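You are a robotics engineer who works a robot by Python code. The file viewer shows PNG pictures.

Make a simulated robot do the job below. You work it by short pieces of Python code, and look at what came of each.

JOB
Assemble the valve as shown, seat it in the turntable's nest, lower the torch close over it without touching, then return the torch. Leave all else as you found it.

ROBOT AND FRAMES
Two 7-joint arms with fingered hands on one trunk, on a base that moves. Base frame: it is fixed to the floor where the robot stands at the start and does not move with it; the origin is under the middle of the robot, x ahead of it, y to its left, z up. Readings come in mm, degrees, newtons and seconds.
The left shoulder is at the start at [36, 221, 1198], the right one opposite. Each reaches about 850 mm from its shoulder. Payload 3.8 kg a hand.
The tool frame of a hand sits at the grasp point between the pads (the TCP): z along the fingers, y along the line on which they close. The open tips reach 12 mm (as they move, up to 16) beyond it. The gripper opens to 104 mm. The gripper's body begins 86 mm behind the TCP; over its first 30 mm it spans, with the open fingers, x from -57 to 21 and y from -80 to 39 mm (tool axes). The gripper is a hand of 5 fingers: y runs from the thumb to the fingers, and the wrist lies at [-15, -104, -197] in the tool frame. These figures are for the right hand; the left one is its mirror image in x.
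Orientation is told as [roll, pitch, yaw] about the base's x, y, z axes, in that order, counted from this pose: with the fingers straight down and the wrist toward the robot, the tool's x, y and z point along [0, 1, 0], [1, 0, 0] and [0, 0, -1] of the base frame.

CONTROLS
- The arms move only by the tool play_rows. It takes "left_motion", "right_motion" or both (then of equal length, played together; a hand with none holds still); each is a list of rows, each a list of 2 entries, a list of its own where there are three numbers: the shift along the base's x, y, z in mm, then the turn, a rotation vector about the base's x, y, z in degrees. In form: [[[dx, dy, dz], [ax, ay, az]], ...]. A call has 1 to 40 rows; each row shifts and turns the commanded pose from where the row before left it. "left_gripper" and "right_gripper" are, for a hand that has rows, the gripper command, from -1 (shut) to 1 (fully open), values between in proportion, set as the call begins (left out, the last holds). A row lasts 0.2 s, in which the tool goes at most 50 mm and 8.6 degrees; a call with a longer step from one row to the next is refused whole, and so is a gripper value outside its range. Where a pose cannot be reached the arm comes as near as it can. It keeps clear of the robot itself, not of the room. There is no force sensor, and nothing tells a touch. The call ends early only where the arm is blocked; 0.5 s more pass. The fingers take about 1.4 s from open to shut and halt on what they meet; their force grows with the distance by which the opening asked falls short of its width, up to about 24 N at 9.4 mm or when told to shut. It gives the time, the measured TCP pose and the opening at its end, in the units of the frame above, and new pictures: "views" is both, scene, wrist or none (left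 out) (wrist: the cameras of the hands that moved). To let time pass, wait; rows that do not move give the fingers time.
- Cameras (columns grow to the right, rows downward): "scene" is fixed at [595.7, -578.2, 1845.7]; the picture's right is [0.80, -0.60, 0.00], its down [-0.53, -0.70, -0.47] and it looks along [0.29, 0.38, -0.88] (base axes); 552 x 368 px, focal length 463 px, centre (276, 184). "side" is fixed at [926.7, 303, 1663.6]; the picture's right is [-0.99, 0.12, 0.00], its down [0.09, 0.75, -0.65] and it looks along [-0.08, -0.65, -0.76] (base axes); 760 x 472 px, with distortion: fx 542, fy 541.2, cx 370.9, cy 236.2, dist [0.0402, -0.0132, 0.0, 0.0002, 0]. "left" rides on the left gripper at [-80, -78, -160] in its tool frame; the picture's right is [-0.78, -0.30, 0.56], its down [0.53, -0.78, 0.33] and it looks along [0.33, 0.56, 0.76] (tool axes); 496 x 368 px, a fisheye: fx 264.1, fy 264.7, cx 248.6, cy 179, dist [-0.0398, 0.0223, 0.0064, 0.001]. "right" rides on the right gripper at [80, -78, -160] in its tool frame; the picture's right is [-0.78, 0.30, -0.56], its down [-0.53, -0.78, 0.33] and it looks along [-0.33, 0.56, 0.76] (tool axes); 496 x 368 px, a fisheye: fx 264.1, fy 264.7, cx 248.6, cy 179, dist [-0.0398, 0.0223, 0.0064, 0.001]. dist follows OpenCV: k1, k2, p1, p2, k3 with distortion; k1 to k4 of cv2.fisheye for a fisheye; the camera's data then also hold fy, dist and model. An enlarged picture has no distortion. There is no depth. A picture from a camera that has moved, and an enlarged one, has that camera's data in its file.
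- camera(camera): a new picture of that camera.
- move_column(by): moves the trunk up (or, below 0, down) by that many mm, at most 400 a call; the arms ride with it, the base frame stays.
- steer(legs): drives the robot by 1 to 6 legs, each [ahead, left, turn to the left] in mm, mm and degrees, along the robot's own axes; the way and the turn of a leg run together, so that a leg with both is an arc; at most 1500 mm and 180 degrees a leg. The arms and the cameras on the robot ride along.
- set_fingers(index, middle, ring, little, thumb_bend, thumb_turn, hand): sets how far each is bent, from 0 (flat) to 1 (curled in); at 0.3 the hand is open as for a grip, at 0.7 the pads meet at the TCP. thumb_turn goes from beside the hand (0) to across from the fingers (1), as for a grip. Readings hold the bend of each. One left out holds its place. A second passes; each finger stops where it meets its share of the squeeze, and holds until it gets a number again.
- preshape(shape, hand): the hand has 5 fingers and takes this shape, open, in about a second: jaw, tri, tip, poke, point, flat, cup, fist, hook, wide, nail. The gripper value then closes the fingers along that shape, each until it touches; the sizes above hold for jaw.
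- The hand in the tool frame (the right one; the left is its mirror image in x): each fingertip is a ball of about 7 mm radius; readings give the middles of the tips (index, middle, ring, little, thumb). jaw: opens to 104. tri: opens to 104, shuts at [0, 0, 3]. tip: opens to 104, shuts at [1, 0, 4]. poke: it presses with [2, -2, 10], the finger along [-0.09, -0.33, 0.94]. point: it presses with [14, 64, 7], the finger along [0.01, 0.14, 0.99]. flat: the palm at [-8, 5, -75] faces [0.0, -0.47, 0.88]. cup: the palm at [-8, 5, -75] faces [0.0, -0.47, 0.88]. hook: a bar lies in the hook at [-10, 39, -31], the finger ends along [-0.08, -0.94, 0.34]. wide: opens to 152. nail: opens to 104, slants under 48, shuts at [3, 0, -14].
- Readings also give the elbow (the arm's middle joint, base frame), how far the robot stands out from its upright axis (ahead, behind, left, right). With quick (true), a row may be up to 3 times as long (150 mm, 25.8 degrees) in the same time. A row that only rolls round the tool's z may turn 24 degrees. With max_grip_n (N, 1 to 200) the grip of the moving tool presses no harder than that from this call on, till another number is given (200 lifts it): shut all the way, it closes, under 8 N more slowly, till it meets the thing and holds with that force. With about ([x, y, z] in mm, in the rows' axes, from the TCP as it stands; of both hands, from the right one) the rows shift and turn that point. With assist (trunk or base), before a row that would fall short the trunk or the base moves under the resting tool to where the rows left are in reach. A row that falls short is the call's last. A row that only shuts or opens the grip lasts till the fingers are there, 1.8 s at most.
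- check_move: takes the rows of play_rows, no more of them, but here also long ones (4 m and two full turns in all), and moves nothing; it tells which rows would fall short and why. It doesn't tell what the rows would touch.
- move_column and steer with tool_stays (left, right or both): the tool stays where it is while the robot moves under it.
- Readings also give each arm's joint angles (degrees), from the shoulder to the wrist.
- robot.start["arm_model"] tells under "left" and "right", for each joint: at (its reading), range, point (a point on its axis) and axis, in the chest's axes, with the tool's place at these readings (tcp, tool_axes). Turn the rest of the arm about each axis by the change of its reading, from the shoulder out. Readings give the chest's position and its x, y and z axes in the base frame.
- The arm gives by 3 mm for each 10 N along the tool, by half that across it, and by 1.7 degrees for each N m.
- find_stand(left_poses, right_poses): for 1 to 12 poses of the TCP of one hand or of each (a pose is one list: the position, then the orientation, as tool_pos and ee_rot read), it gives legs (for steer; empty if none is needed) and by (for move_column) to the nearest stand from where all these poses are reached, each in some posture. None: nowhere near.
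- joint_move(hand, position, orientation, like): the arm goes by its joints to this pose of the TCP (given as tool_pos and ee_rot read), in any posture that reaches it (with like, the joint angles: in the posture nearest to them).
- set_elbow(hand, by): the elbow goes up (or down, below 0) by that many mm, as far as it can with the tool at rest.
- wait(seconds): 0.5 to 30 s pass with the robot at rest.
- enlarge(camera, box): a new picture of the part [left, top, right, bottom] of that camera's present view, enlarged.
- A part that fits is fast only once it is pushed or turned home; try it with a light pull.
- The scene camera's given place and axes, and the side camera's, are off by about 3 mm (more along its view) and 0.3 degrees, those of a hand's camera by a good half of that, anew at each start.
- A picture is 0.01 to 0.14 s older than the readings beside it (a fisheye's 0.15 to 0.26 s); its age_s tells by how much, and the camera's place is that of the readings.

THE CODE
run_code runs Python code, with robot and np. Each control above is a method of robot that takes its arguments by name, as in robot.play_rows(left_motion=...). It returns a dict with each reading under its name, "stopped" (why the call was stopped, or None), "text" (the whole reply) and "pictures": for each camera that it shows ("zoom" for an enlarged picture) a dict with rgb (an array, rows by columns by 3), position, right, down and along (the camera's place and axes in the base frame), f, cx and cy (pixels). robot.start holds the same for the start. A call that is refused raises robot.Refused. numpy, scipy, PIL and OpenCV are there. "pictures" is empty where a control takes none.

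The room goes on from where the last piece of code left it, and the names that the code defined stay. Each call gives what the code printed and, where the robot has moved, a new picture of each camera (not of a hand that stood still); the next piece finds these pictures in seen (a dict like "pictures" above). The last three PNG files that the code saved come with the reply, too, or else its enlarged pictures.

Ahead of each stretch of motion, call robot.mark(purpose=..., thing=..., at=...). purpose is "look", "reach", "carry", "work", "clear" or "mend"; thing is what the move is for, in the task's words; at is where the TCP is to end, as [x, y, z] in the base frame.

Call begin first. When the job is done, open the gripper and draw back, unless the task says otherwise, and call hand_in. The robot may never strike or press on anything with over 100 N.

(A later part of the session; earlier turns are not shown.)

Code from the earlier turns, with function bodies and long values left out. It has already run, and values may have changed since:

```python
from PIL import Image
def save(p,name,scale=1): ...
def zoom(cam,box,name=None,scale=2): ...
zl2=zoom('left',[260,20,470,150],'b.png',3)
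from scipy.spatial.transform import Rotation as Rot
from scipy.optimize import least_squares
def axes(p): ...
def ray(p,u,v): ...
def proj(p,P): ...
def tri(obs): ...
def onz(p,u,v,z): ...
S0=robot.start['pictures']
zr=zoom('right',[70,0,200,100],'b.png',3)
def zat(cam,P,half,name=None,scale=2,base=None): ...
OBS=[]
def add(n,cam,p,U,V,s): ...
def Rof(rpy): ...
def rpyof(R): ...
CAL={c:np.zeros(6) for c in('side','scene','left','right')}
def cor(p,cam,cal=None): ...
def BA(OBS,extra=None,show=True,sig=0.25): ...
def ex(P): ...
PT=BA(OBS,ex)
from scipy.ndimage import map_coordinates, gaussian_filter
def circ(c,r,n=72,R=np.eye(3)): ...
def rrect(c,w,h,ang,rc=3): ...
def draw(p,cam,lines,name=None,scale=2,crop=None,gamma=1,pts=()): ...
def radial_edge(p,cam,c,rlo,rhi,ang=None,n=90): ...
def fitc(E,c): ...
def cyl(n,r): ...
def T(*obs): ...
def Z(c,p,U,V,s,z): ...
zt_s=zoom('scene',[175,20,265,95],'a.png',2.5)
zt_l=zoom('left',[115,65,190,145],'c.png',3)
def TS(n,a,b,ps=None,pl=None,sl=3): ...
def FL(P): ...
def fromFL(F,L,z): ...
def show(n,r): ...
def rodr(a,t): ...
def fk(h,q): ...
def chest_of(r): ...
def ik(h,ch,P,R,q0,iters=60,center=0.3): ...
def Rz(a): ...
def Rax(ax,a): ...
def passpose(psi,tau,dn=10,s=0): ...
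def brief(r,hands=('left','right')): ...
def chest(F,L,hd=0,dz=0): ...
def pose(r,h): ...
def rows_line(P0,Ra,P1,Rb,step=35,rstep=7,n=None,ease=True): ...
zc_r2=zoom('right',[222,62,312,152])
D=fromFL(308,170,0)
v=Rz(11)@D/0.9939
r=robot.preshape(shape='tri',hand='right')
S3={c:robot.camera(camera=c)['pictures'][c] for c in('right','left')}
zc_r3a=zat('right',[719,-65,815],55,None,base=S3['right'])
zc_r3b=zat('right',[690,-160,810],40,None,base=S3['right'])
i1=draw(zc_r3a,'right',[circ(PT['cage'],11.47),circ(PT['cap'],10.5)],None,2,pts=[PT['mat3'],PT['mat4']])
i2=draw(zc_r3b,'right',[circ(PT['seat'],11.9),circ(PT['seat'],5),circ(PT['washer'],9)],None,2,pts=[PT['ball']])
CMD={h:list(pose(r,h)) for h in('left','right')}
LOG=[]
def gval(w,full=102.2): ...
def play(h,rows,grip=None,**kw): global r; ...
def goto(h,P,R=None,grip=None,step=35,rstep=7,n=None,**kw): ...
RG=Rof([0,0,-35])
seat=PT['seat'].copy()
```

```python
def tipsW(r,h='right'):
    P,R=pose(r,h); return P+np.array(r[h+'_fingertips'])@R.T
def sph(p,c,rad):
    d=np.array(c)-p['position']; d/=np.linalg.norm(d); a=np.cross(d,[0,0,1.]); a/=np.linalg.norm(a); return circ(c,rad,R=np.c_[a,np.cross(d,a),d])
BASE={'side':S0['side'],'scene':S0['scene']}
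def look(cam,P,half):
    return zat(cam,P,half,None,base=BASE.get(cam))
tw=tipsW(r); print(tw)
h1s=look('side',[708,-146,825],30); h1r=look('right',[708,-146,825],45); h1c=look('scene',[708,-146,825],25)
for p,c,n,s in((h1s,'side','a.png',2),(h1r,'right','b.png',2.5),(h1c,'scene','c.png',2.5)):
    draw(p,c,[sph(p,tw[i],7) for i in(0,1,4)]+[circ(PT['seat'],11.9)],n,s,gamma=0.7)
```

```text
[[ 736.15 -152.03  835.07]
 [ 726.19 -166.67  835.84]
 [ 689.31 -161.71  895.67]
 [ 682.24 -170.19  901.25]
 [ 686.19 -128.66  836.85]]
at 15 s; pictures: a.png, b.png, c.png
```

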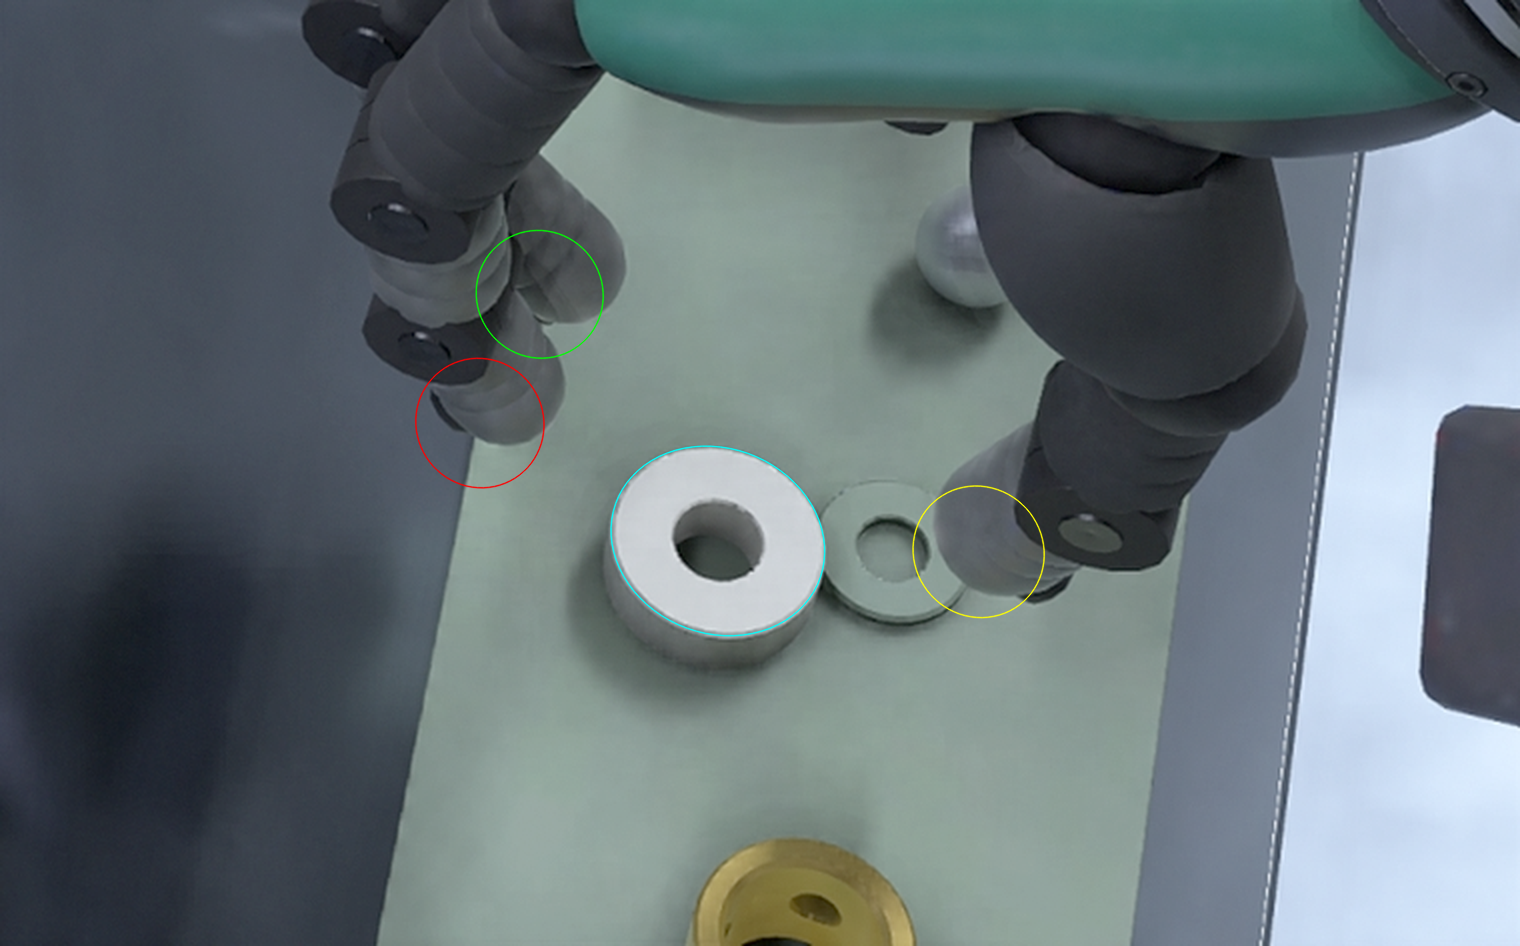

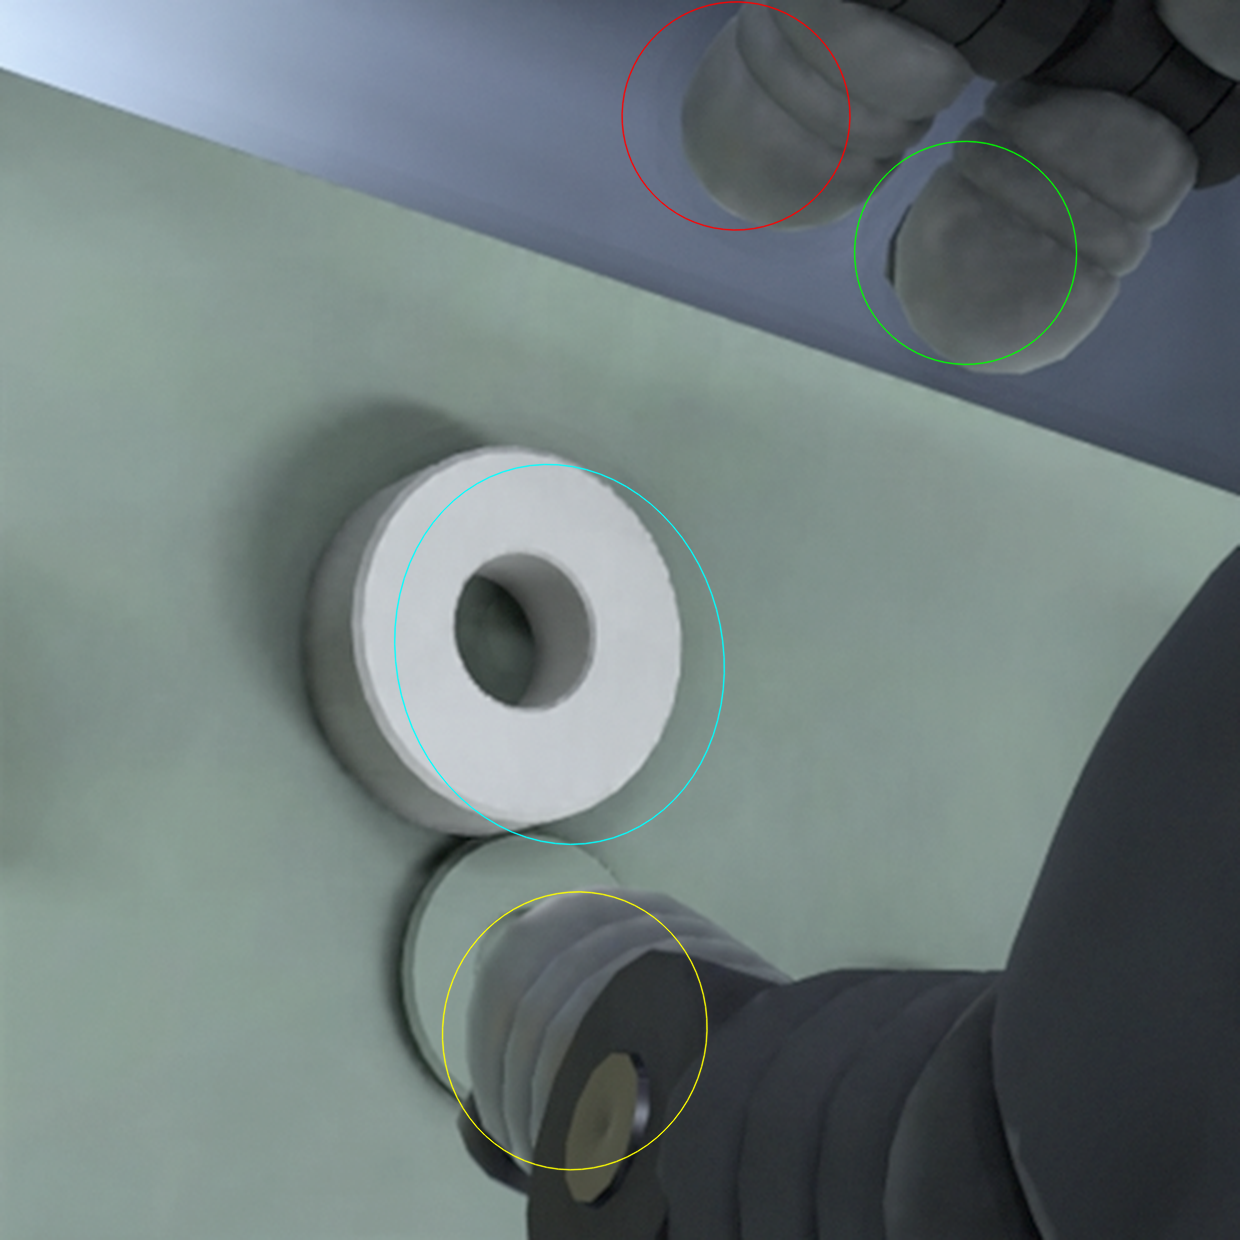

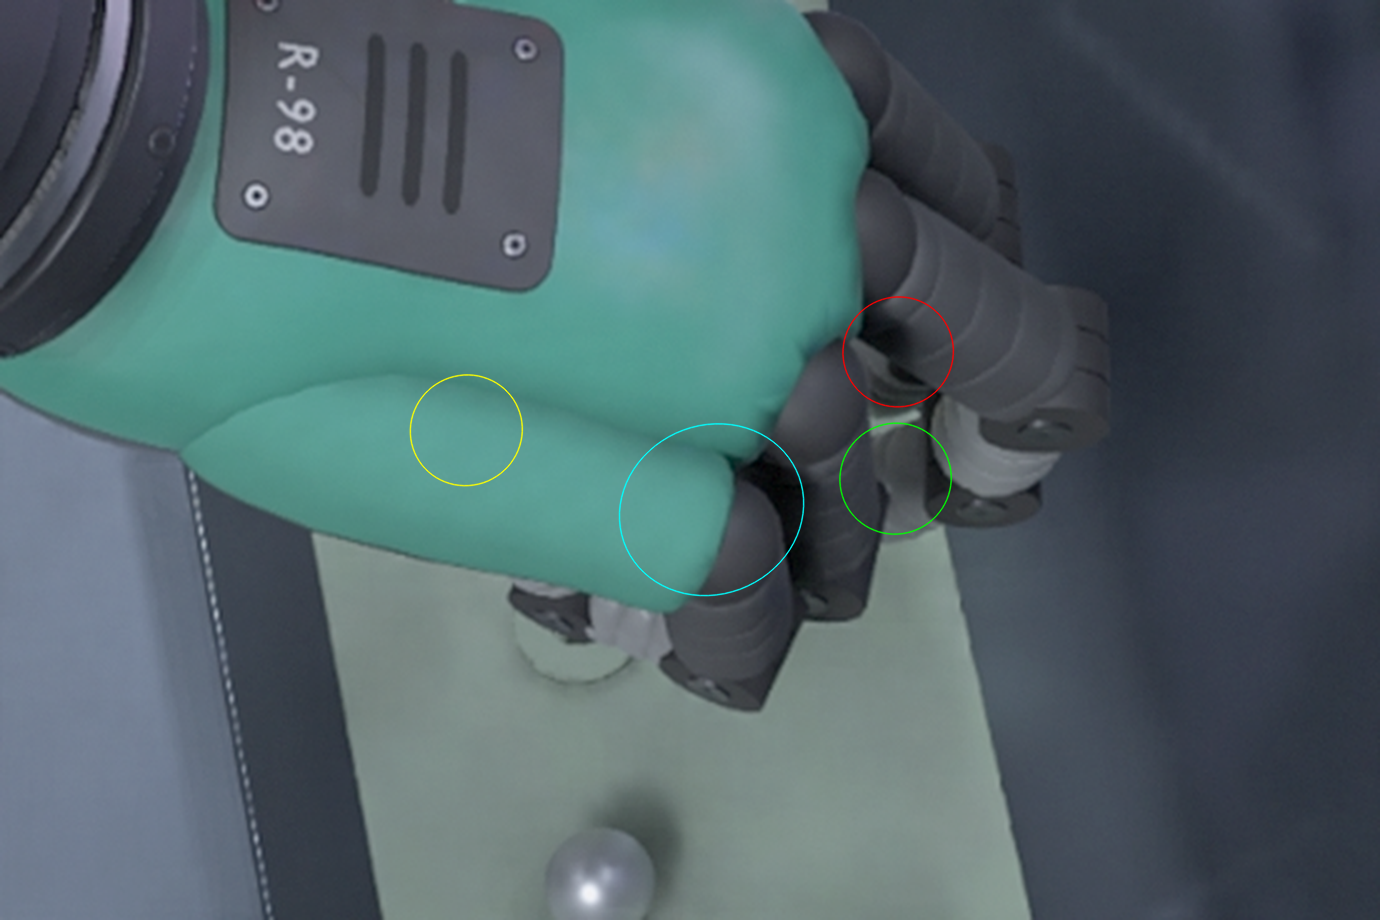

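```python
RADS=dict(seat=11.9,cage=11.47,cap=11.24,bore=13.43)
def autoc(p,cam,name,c=None,rad=None,win=3.5,ang=None):
    c=np.array(PT[name] if c is None else c,float); rad=rad or RADS[name]
    # coarse search by edge score, then fine fit
    q=cor(p,cam) if cam else p; g=gaussian_filter(p['rgb'].astype(float),(1.2,1.2,0))
    gm=np.sqrt(sum(np.gradient(g[...,k],axis=0)**2+np.gradient(g[...,k],axis=1)**2 for k in range(3))); gm=np.sqrt(gm)
    best=(-1,None); C0=circ([0,0,0],rad,60)
    for dx in np.arange(-win,win+.01,0.25):
        for dy in np.arange(-win,win+.01,0.25):
            uv=proj(q,C0+c+[dx,dy,0])-0.5; s=map_coordinates(gm,[uv[:,1],uv[:,0]],order=1).mean()
            if s>best[0]: best=(s,c+[dx,dy,0])
    c=best[1]; E=radial_edge(p,cam,c,rad-0.45,rad+0.45,ang); x,e=fitc(E,c)
    c2=np.array([x[0],x[1],c[2]]); return proj(q,c2)[0],c2,x[2],e
h1r2=look('right',[719,-65,815],70)
for nm,p,n in(('r2',zc_r2,'seat'),('r2',zc_r2,'cage'),('r3a',zc_r3a,'cage'),('r3b',zc_r3b,'seat'),('h1r',h1r,'seat'),('h1r2',h1r2,'cage')):
    uv,c2,rr,e=autoc(p,'right',n,rad=5 if n=='seat' else None,win=4.5); print(nm,n,uv,c2-PT[n],rr,e); add(n,'right',p,uv[0],uv[1],1)
save(h1r2,'a.png',2.5); save(zc_r2,'b.png',2.5)
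```

```text
r2 seat [387.52 380.93] [ 1.31 -5.02  0.  ] 4.980128745396109 0.0815748257986173
r2 cage [305.96 277.27] [ 0.91 -4.61  0.  ] 11.270186830920387 0.19178165812487435
r3a cage [387.23 244.58] [0.62 1.49 0.  ] 11.46726467926645 0.024321724337807105
r3b seat [221.99 145.  ] [0.54 1.7  0.  ] 5.002205853887529 0.03235429989752303
h1r seat [209.97 252.63] [1.57 2.56 0.  ] 4.967856837600826 0.06451985951119799
h1r2 cage [420.24 218.78] [1.7 1.5 0. ] 11.26932047319123 0.019970792146267513
at 15 s; pictures: a.png, b.png
```

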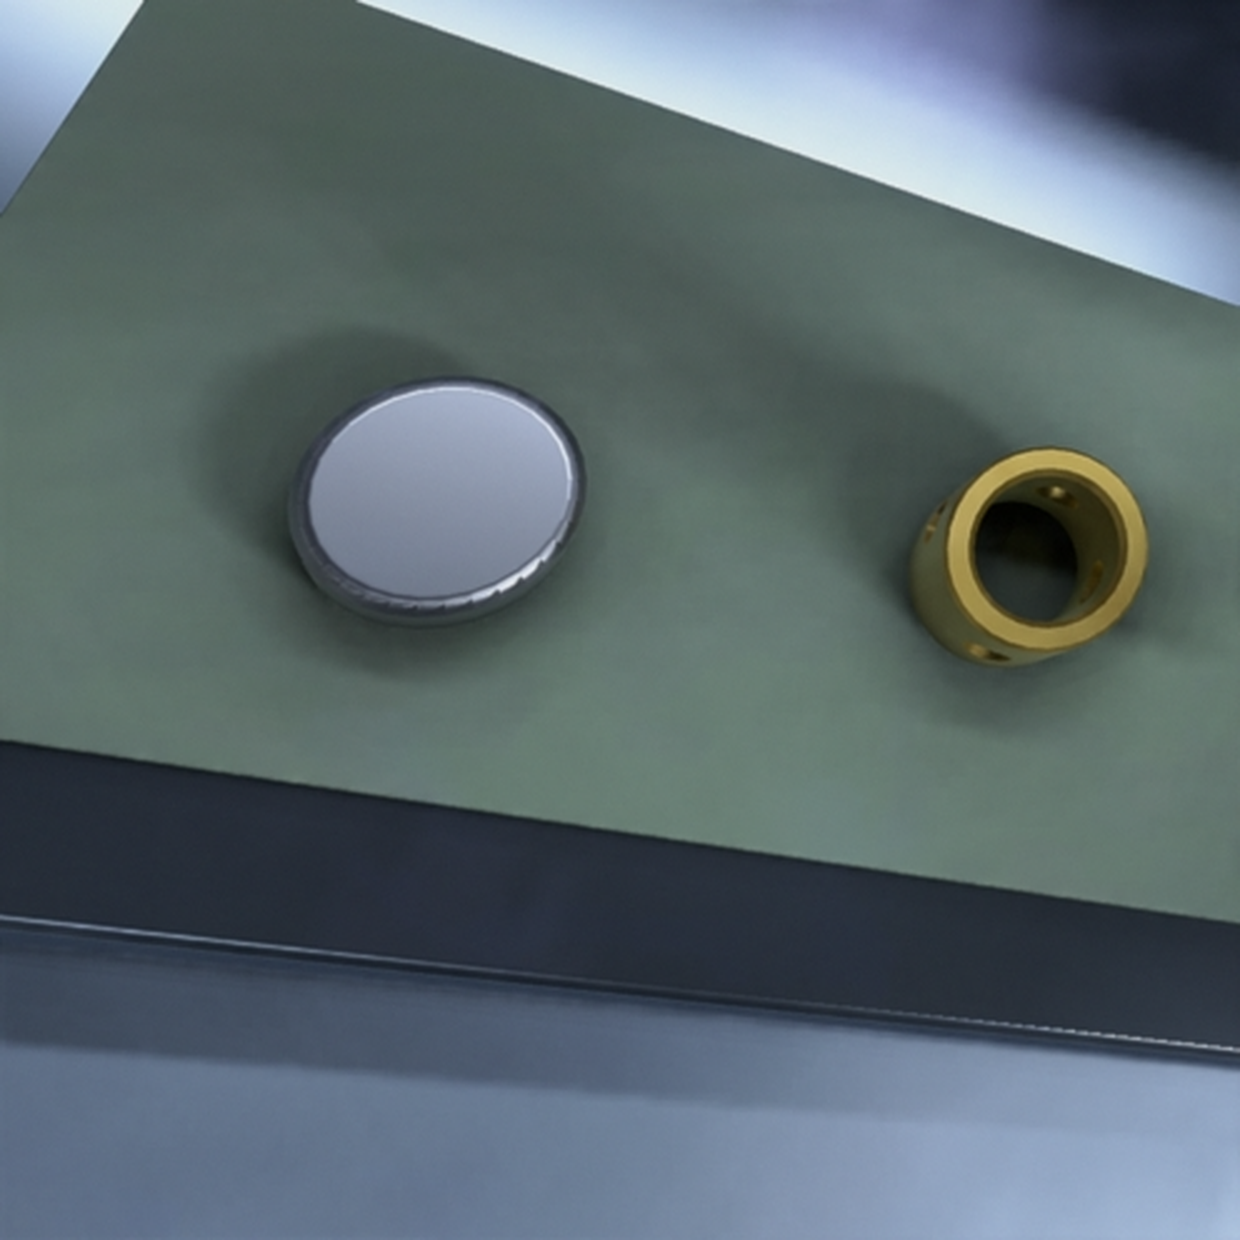

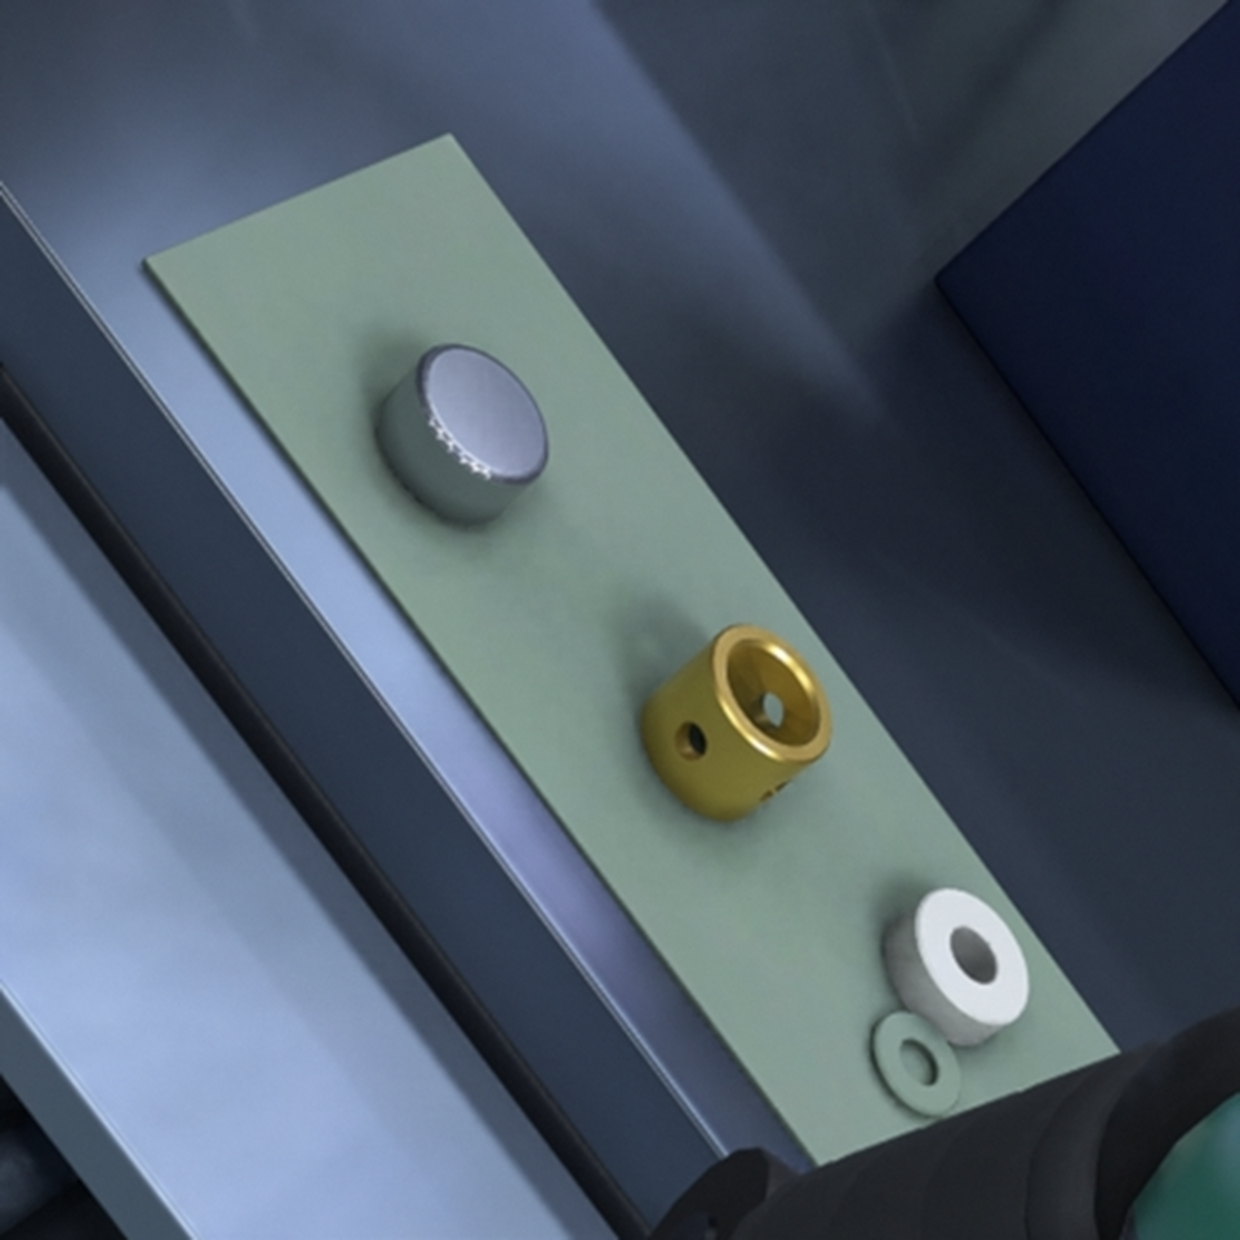

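```python
add('mat3','right',zc_r2,143,261,2.5); add('mat4','right',zc_r2,451,132,2.5); add('cap','right',zc_r2,484,412,2.5); add('washer','right',zc_r2,918,1062,2.5)
add('cap','right',zc_r3a,399,372,2); add('mat4','right',zc_r3a,341,-1,2); add('washer','right',zc_r3b,1397-992,488,2); add('ball','right',zc_r3b,1688-992,659,2)
add('cap','right',h1r2,441,492,2.5)
add('ttL','left',zl2,160,747,3); add('ttL','right',zr,978,270,3); add('ttL','right',zc_r2,934,279,2.5)
add('screw1','side',h1s,1090,533,2); add('screw1','right',h1r,602,1125,2.5)
add('f_i','side',h1s,505,385,2); add('f_i','right',h1r,792,120,2.5)
add('f_m','side',h1s,566,263,2); add('f_m','right',h1r,1001,265,2.5)
add('f_t','side',h1s,998,533,2); add('f_t','right',h1r,602,1022,2.5)
for n,a,b in [('b1',(505,656),(684,857)),('b2',(834,522),(703,494)),('b3',(358,305),(248,1182)),('b4',(561,228),(276,954))]:
    add(n,'scene',zt_s,*a,2.5); add(n,'left',zt_l,*b,3)
TIES=[('f_i',tuple(np.round(h1r['position'],1)),tw[0]),('f_m',tuple(np.round(h1r['position'],1)),tw[1]),('f_t',tuple(np.round(h1r['position'],1)),tw[4])]
DELTA={}
def key(p): return tuple(np.round(p['position'],1))
def cor(p,cam,cal=None):
    c=(cal or CAL)[cam]; A=axes(p); q=dict(p); o=np.array(p['position'],float)
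    pos=o+A.T@c[:3]; A2=Rot.from_rotvec(np.radians(c[3:])).as_matrix().T@A
    if key(p) in DELTA:
        d=DELTA[key(p)]; piv=o+A[2]*190; Rd=Rot.from_rotvec(np.radians(d[3:])).as_matrix()
        pos=piv+Rd@(pos-piv)+d[:3]; A2=A2@Rd.T
    q['position']=pos; q['right'],q['down'],q['along']=A2; return q
def BA2(OBS,extra,sig=0.2):
    names=list(dict.fromkeys(o[0] for o in OBS)); cams=list(CAL); keys=list(dict.fromkeys(key(o[2]) for o in OBS if o[1] in('left','right')))
    X0=np.array([tri([(o[2],o[3],o[4]) for o in OBS if o[0]==n])[0] for n in names]); K=len(keys)
    I=np.array([names.index(o[0]) for o in OBS]); J=np.array([cams.index(o[1]) for o in OBS]); Kk=np.array([keys.index(key(o[2])) if o[1] in('left','right') else K for o in OBS])
    Oo=np.array([o[2]['position'] for o in OBS]); As=np.array([axes(o[2]) for o in OBS]); Dc=np.array([axes(o[2])@ray(o[2],o[3],o[4])[1] for o in OBS]); piv=Oo+As[:,2]*190
    W=np.array([0.5 if o[0].startswith('f_') else sig for o in OBS])
    def res(x):
        C=x[:24].reshape(4,6); Dl=np.r_[x[24:24+6*K].reshape(K,6),np.zeros((1,6))]; X=x[24+6*K:].reshape(-1,3)
        Rc=Rot.from_rotvec(np.radians(C[:,3:])).as_matrix()[J]; Rd=Rot.from_rotvec(np.radians(Dl[:,3:])).as_matrix()[Kk]
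        oo=Oo+np.einsum('nji,nj->ni',As,C[J,:3]); d=np.einsum('nji,nj->ni',As,np.einsum('nij,nj->ni',Rc,Dc))
        oo=piv+np.einsum('nij,nj->ni',Rd,oo-piv)+Dl[Kk,:3]; d=np.einsum('nij,nj->ni',Rd,d)
        w=X[I]-oo; rr=(w-d*(w*d).sum(1)[:,None])/W[:,None]
        pr=[C[j]/(np.array([2,2,4,.2,.2,.2]) if c in('side','scene') else np.array([1.2,1.2,2,.13,.13,.13])) for j,c in enumerate(cams)]
        pd=Dl[:K]/np.array([.7,.7,.5,.12,.12,.15]); P=dict(zip(names,X))
        tt=[(P[n]-(w_+Dl[keys.index(k),:3]))/1.0 for n,k,w_ in TIES]
        return np.r_[rr.ravel(),np.ravel(pr),pd.ravel(),np.ravel(tt),extra(P)]
    s=least_squares(res,np.r_[np.zeros(24+6*K),X0.ravel()],loss='soft_l1',f_scale=2)
    for j,c in enumerate(cams): CAL[c]=s.x[6*j:6*j+6]; print(c,CAL[c])
    for k,kk in enumerate(keys): DELTA[kk]=s.x[24+6*k:30+6*k]; print(np.array(kk),DELTA[kk])
    P=dict(zip(names,s.x[24+6*K:].reshape(-1,3))); rr=np.linalg.norm(res(s.x)[:3*len(OBS)].reshape(-1,3),axis=1)*W
    for i,n in enumerate(names): print(n,P[n],rr[I==i])
    return P
PT=BA2(OBS,ex); print(tw[[0,1,4]])
```

```text
side [-1.03  1.48 -0.41  0.05  0.21  0.08]
scene [ 2.27  0.27  4.66  0.05 -0.06 -0.16]
left [ 0.65  0.94  1.18  0.09  0.04 -0.06]
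right [-1.43 -1.25  0.42  0.07 -0.13  0.05]
[ 448.9  -56.5 1107.5] [-0.22  0.04 -0.17 -0.07 -0.09 -0.03]
[ 329.2 -355.2 1136.4] [ 1.18 -0.14  0.03  0.05  0.09 -0.16]
[ 323.1   39.7 1110.4] [-0.82  2.91 -0.06  0.16  0.02  0.33]
[ 666.8  -37.7 1111.5] [ 0.37 -1.01 -0.22 -0.08 -0.05 -0.08]
[ 691.3  -36.  1000.7] [-0.78 -0.36  0.61 -0.07  0.01 -0.  ]
mat1 [ 681.45 -290.94  802.4 ] [0.08 0.22 0.33 0.16]
mat2 [ 607.64 -261.1   802.38] [0.05 0.21 0.22 0.12]
mat3 [719.39  16.65 802.37] [0.08 0.08 0.09 0.16]
mat4 [793.63 -13.22 802.48] [0.47 0.38 0.46 0.21 0.5  0.14]
bore [ 652.3  -238.27  845.34] [0.1  0.07 0.15 0.14]
ball [ 670.64 -179.39  809.43] [0.16 0.11 0.02 0.1  0.01]
seat [ 709.45 -145.5   810.2 ] [0.23 0.1  0.05 0.11 0.23 0.17 0.55]
cage [713.8  -92.71 819.61] [0.32 0.21 0.12 0.14 0.5  0.16 0.11]
cap [728.16 -35.45 814.23] [0.13 0.21 0.12 0.11 0.09 0.22 0.15]
washer [ 688.51 -145.33  804.32] [0.09 0.03 0.09 0.08 0.34 0.1 ]
A_nf [ 962.68 -263.63 1133.69] [0.48 0.47]
A_ff [1010.33 -232.62 1134.23] [0.02 0.01]
A_na [ 986.26 -299.91 1134.27] [0.16 0.15]
A_fa [1033.99 -270.44 1134.4 ] [0.09 0.11]
B_na [ 952.23 -321.23 1130.34] [0.23 0.25]
B_nf [ 929.13 -284.45 1129.98] [0.13 0.13]
B_ff [ 881.45 -314.34 1129.69] [0.28 0.26]
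B_fa [ 904.93 -351.89 1129.9 ] [0.29 0.29]
s1 [1013.83 -261.38 1136.04] [0.1 0.1]
s2 [ 990.23 -276.3  1135.76] [0.06 0.06]
s3 [ 929.03 -314.4  1132.07] [0.07 0.07]
s4 [ 905.24 -329.34 1131.96] [0.22 0.22]
r1_iA [ 958.71 -257.47 1117.41] [0.08 0.08]
r1_oA [ 955.71 -252.71 1116.78] [0.04 0.04]
r1_iB [ 926.46 -277.93 1117.59] [0.03 0.03]
r1_oB [ 922.88 -272.94 1117.27] [0.1 0.1]
ttip [1059.8   -48.86  834.04] [0.09 0.58 1.04]
ttL [ 860.31 -103.32  802.89] [0.21 0.37 0.22]
screw1 [ 682.68 -115.83  859.34] [0.16 0.16]
f_i [ 734.96 -153.6   836.71] [0.2  0.57]
f_m [ 724.9  -167.56  836.87] [0.05 0.2 ]
f_t [ 685.99 -128.93  837.56] [0.57 0.59]
b1 [966.29 232.59 867.05] [0.22 0.22]
b2 [1047.41  220.78  867.21] [0.15 0.15]
b3 [997.62 343.99 865.17] [0.15 0.15]
b4 [1048.76  336.29  865.28] [0.07 0.07]
[[ 736.15 -152.03  835.07]
 [ 726.19 -166.67  835.84]
 [ 686.19 -128.66  836.85]]
at 15 s; pictures: none, as the robot has not moved
```

```python
zm=PT['mat1'][2]
tgt=CMD['right'][0]+[1.5,-0.75,-25.5]
robot.mark(purpose='reach',thing='white seat',at=tgt.round(1).tolist())
goto('right',tgt,grip=gval(33),n=4)
tw=tipsW(r); print(tw)
h2s=look('side',[709,-145,812],25); h2r=look('right',[709,-145,810],42)
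for p,c,n,s in((h2s,'side','a.png',2),(h2r,'right','b.png',2.5)):
    draw(p,c,[sph(p,tw[i],7) for i in(0,1,4)]+[circ(PT['seat'],11.9)],n,s,gamma=0.7)
```

```text
t 16.6 stop None | cmd [ 709.28 -146.35  815.5 ] [  0.   0. -35.] | read [ 710.3 -146.5  815.6] [0.1, 0.1, -35.1] gap 34.0
 tips [[9.3, 22.7, 4.0], [-7.7, 23.9, 4.3], [-25.2, -6.1, -55.7], [-35.7, -8.0, -61.7], [0.1, -24.7, 3.4]] q [5.4, 12.1, -44.3, 96.4, -20.3, -72.7, 62.8]
[[ 734.22 -151.93  811.58]
 [ 725.42 -166.53  811.24]
 [ 690.84 -163.75  871.27]
 [ 683.25 -171.26  877.25]
 [ 690.15 -132.21  812.24]]
at 17 s; pictures: scene, right, side, a.png, b.png
```

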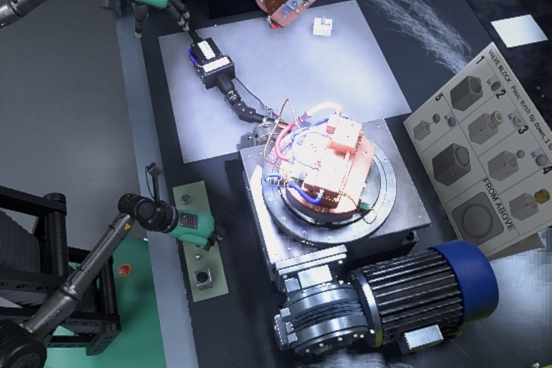

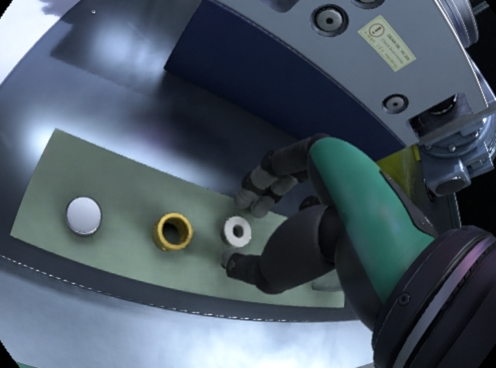

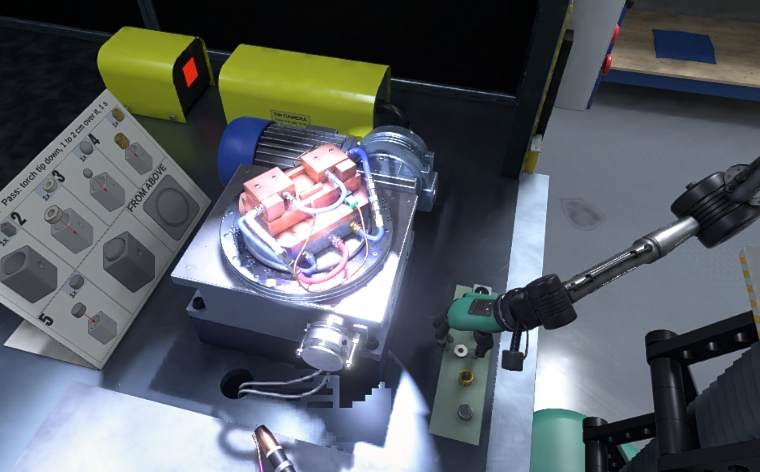

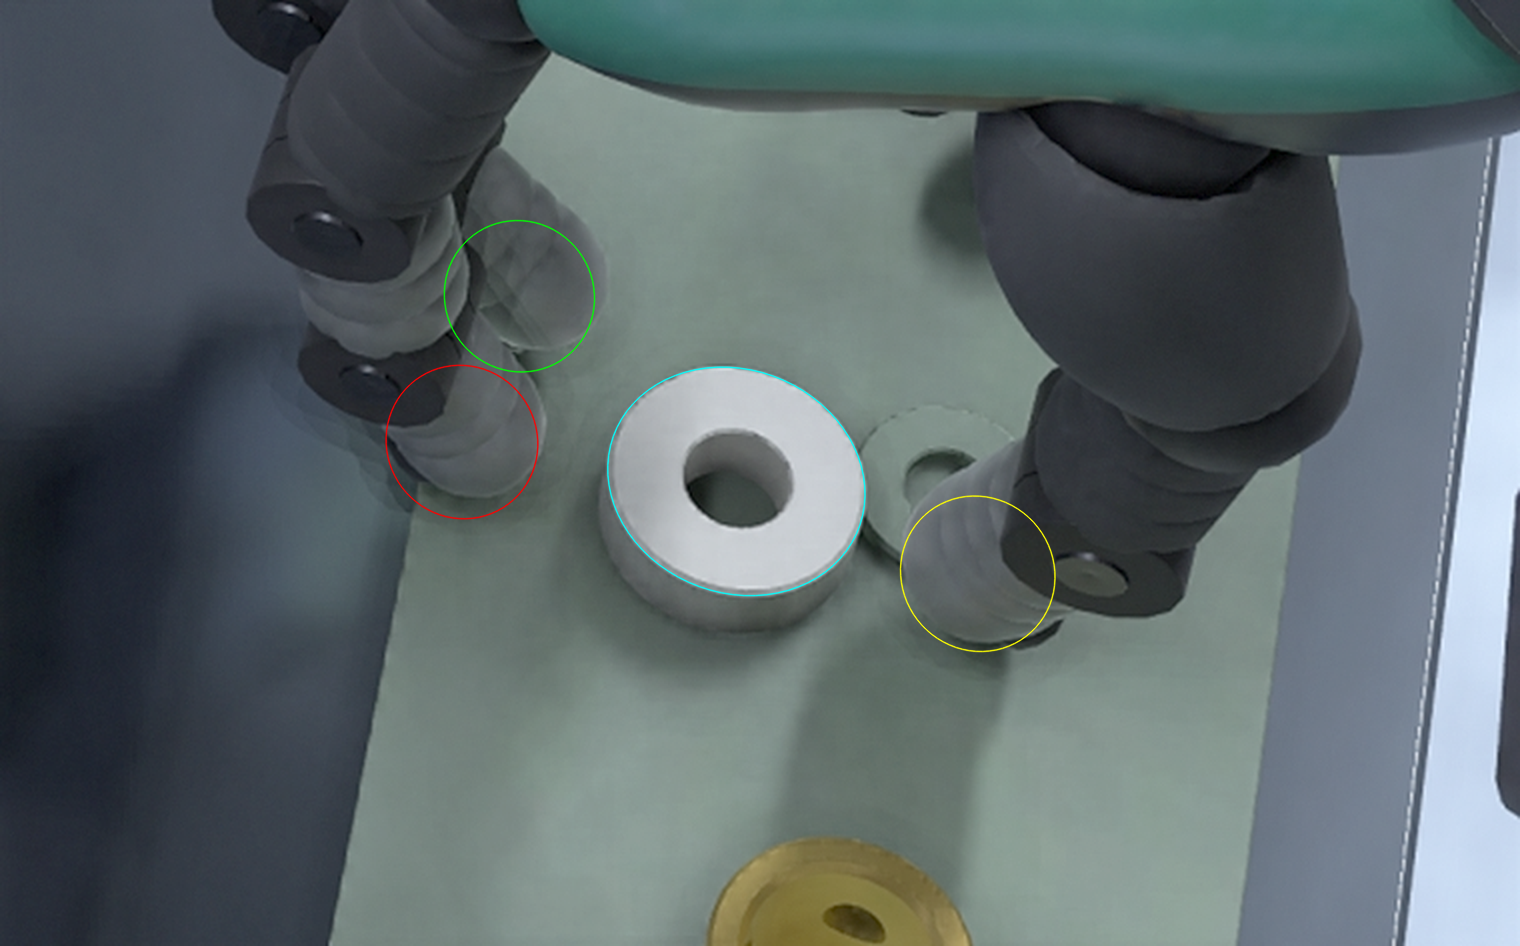

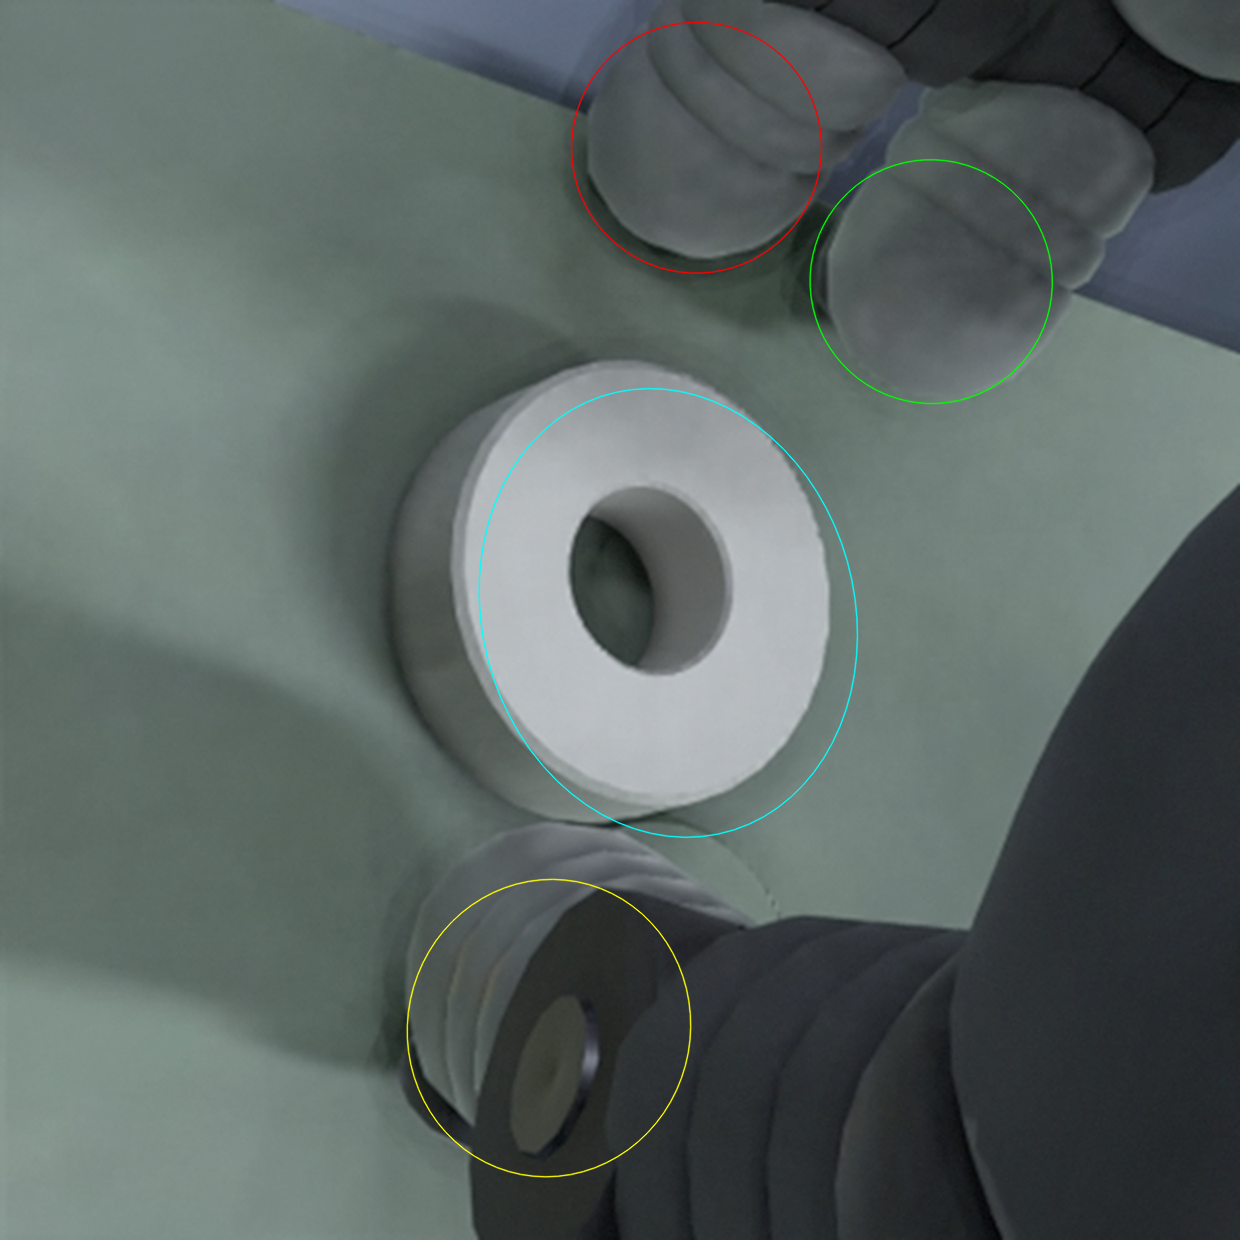

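```python
def fixpose(cam,obs,sig=0.15,show=True):
    # obs: (pic,u,v,P)
    k=key(obs[0][0])
    def res(d):
        DELTA[k]=d; out=[]
        for p,u,v,P in obs:
            o,dd=ray(cor(p,cam),u,v); w=np.array(P)-o; out+=list((w-dd*(w@dd))/sig)
        return np.r_[out,d/np.array([.8,.8,.6,.15,.15,.2])]
    s=least_squares(res,np.zeros(6)); rr=res(s.x)
    if show: print('delta',s.x,'res',np.linalg.norm(rr[:-6].reshape(-1,3),axis=1)*sig)
    return s.x
h2r2=look('right',[720,-60,815],75)
o=[]
uv,_,rr,e=autoc(h2r,'right','seat',rad=5); o.append((h2r,*uv,PT['seat'])); print(rr,e)
uv,_,rr,e=autoc(h2r2,'right','cage',rad=11.3); o.append((h2r2,*uv,PT['cage'])); print(rr,e)
uv,_,rr,e=autoc(h2r2,'right','cap',rad=10.2); o.append((h2r2,*uv,PT['cap'])); print(rr,e)
fixpose('right',o)
print('screw',T(('side',h2s,1091,574,2),('right',h2r,554,1075,2.5)),PT['screw1'])
print('index',T(('side',h2s,475,425,2),('right',h2r,708,138,2.5)))
print('middle',T(('side',h2s,535,279,2),('right',h2r,947,281,2.5)))
print('thumb',T(('side',h2s,976,567,2),('right',h2r,552,970,2.5)))
```

```text
5.0457966246924135 0.057675270862727945
11.401108316052577 0.03562489362101484
10.446977415261584 0.03356532565294401
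delta [-1.68 -0.06  1.08 -0.04  0.07  0.14] res [0.18 0.07 0.09]
screw (array([ 687.3 , -117.69,  838.05]), [0.04, 0.04]) [ 682.68 -115.83  859.34]
index (array([ 732.94, -152.75,  812.95]), [0.02, 0.02])
middle (array([ 723.73, -167.69,  812.31]), [0.14, 0.14])
thumb (array([ 691.11, -131.19,  816.12]), [0.27, 0.27])
at 17 s; pictures: 065_zoom.png
```

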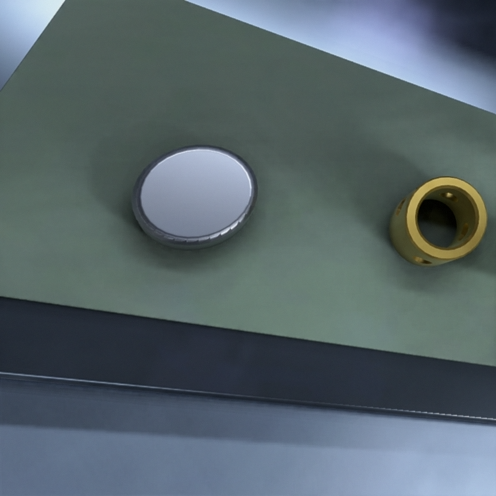

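```python
rr_=robot.camera(camera='right'); print(rr_['text'])
h3s=look('side',[709,-145,812],25); h3r=look('right',[709,-145,810],42)
print(key(h3r),key(h2r))
Image.fromarray(np.hstack([h2r['rgb'],h3r['rgb']])).resize((1984,992),Image.LANCZOS).save('a.png')
Image.fromarray(np.vstack([h2s['rgb'],h3s['rgb']])).resize((1140,1419),Image.LANCZOS).save('b.png')
```

```text
taken
(np.float64(694.1), np.float64(-37.4), np.float64(976.2)) (np.float64(694.1), np.float64(-37.4), np.float64(976.2))
at 17 s; pictures: a.png, b.png
```

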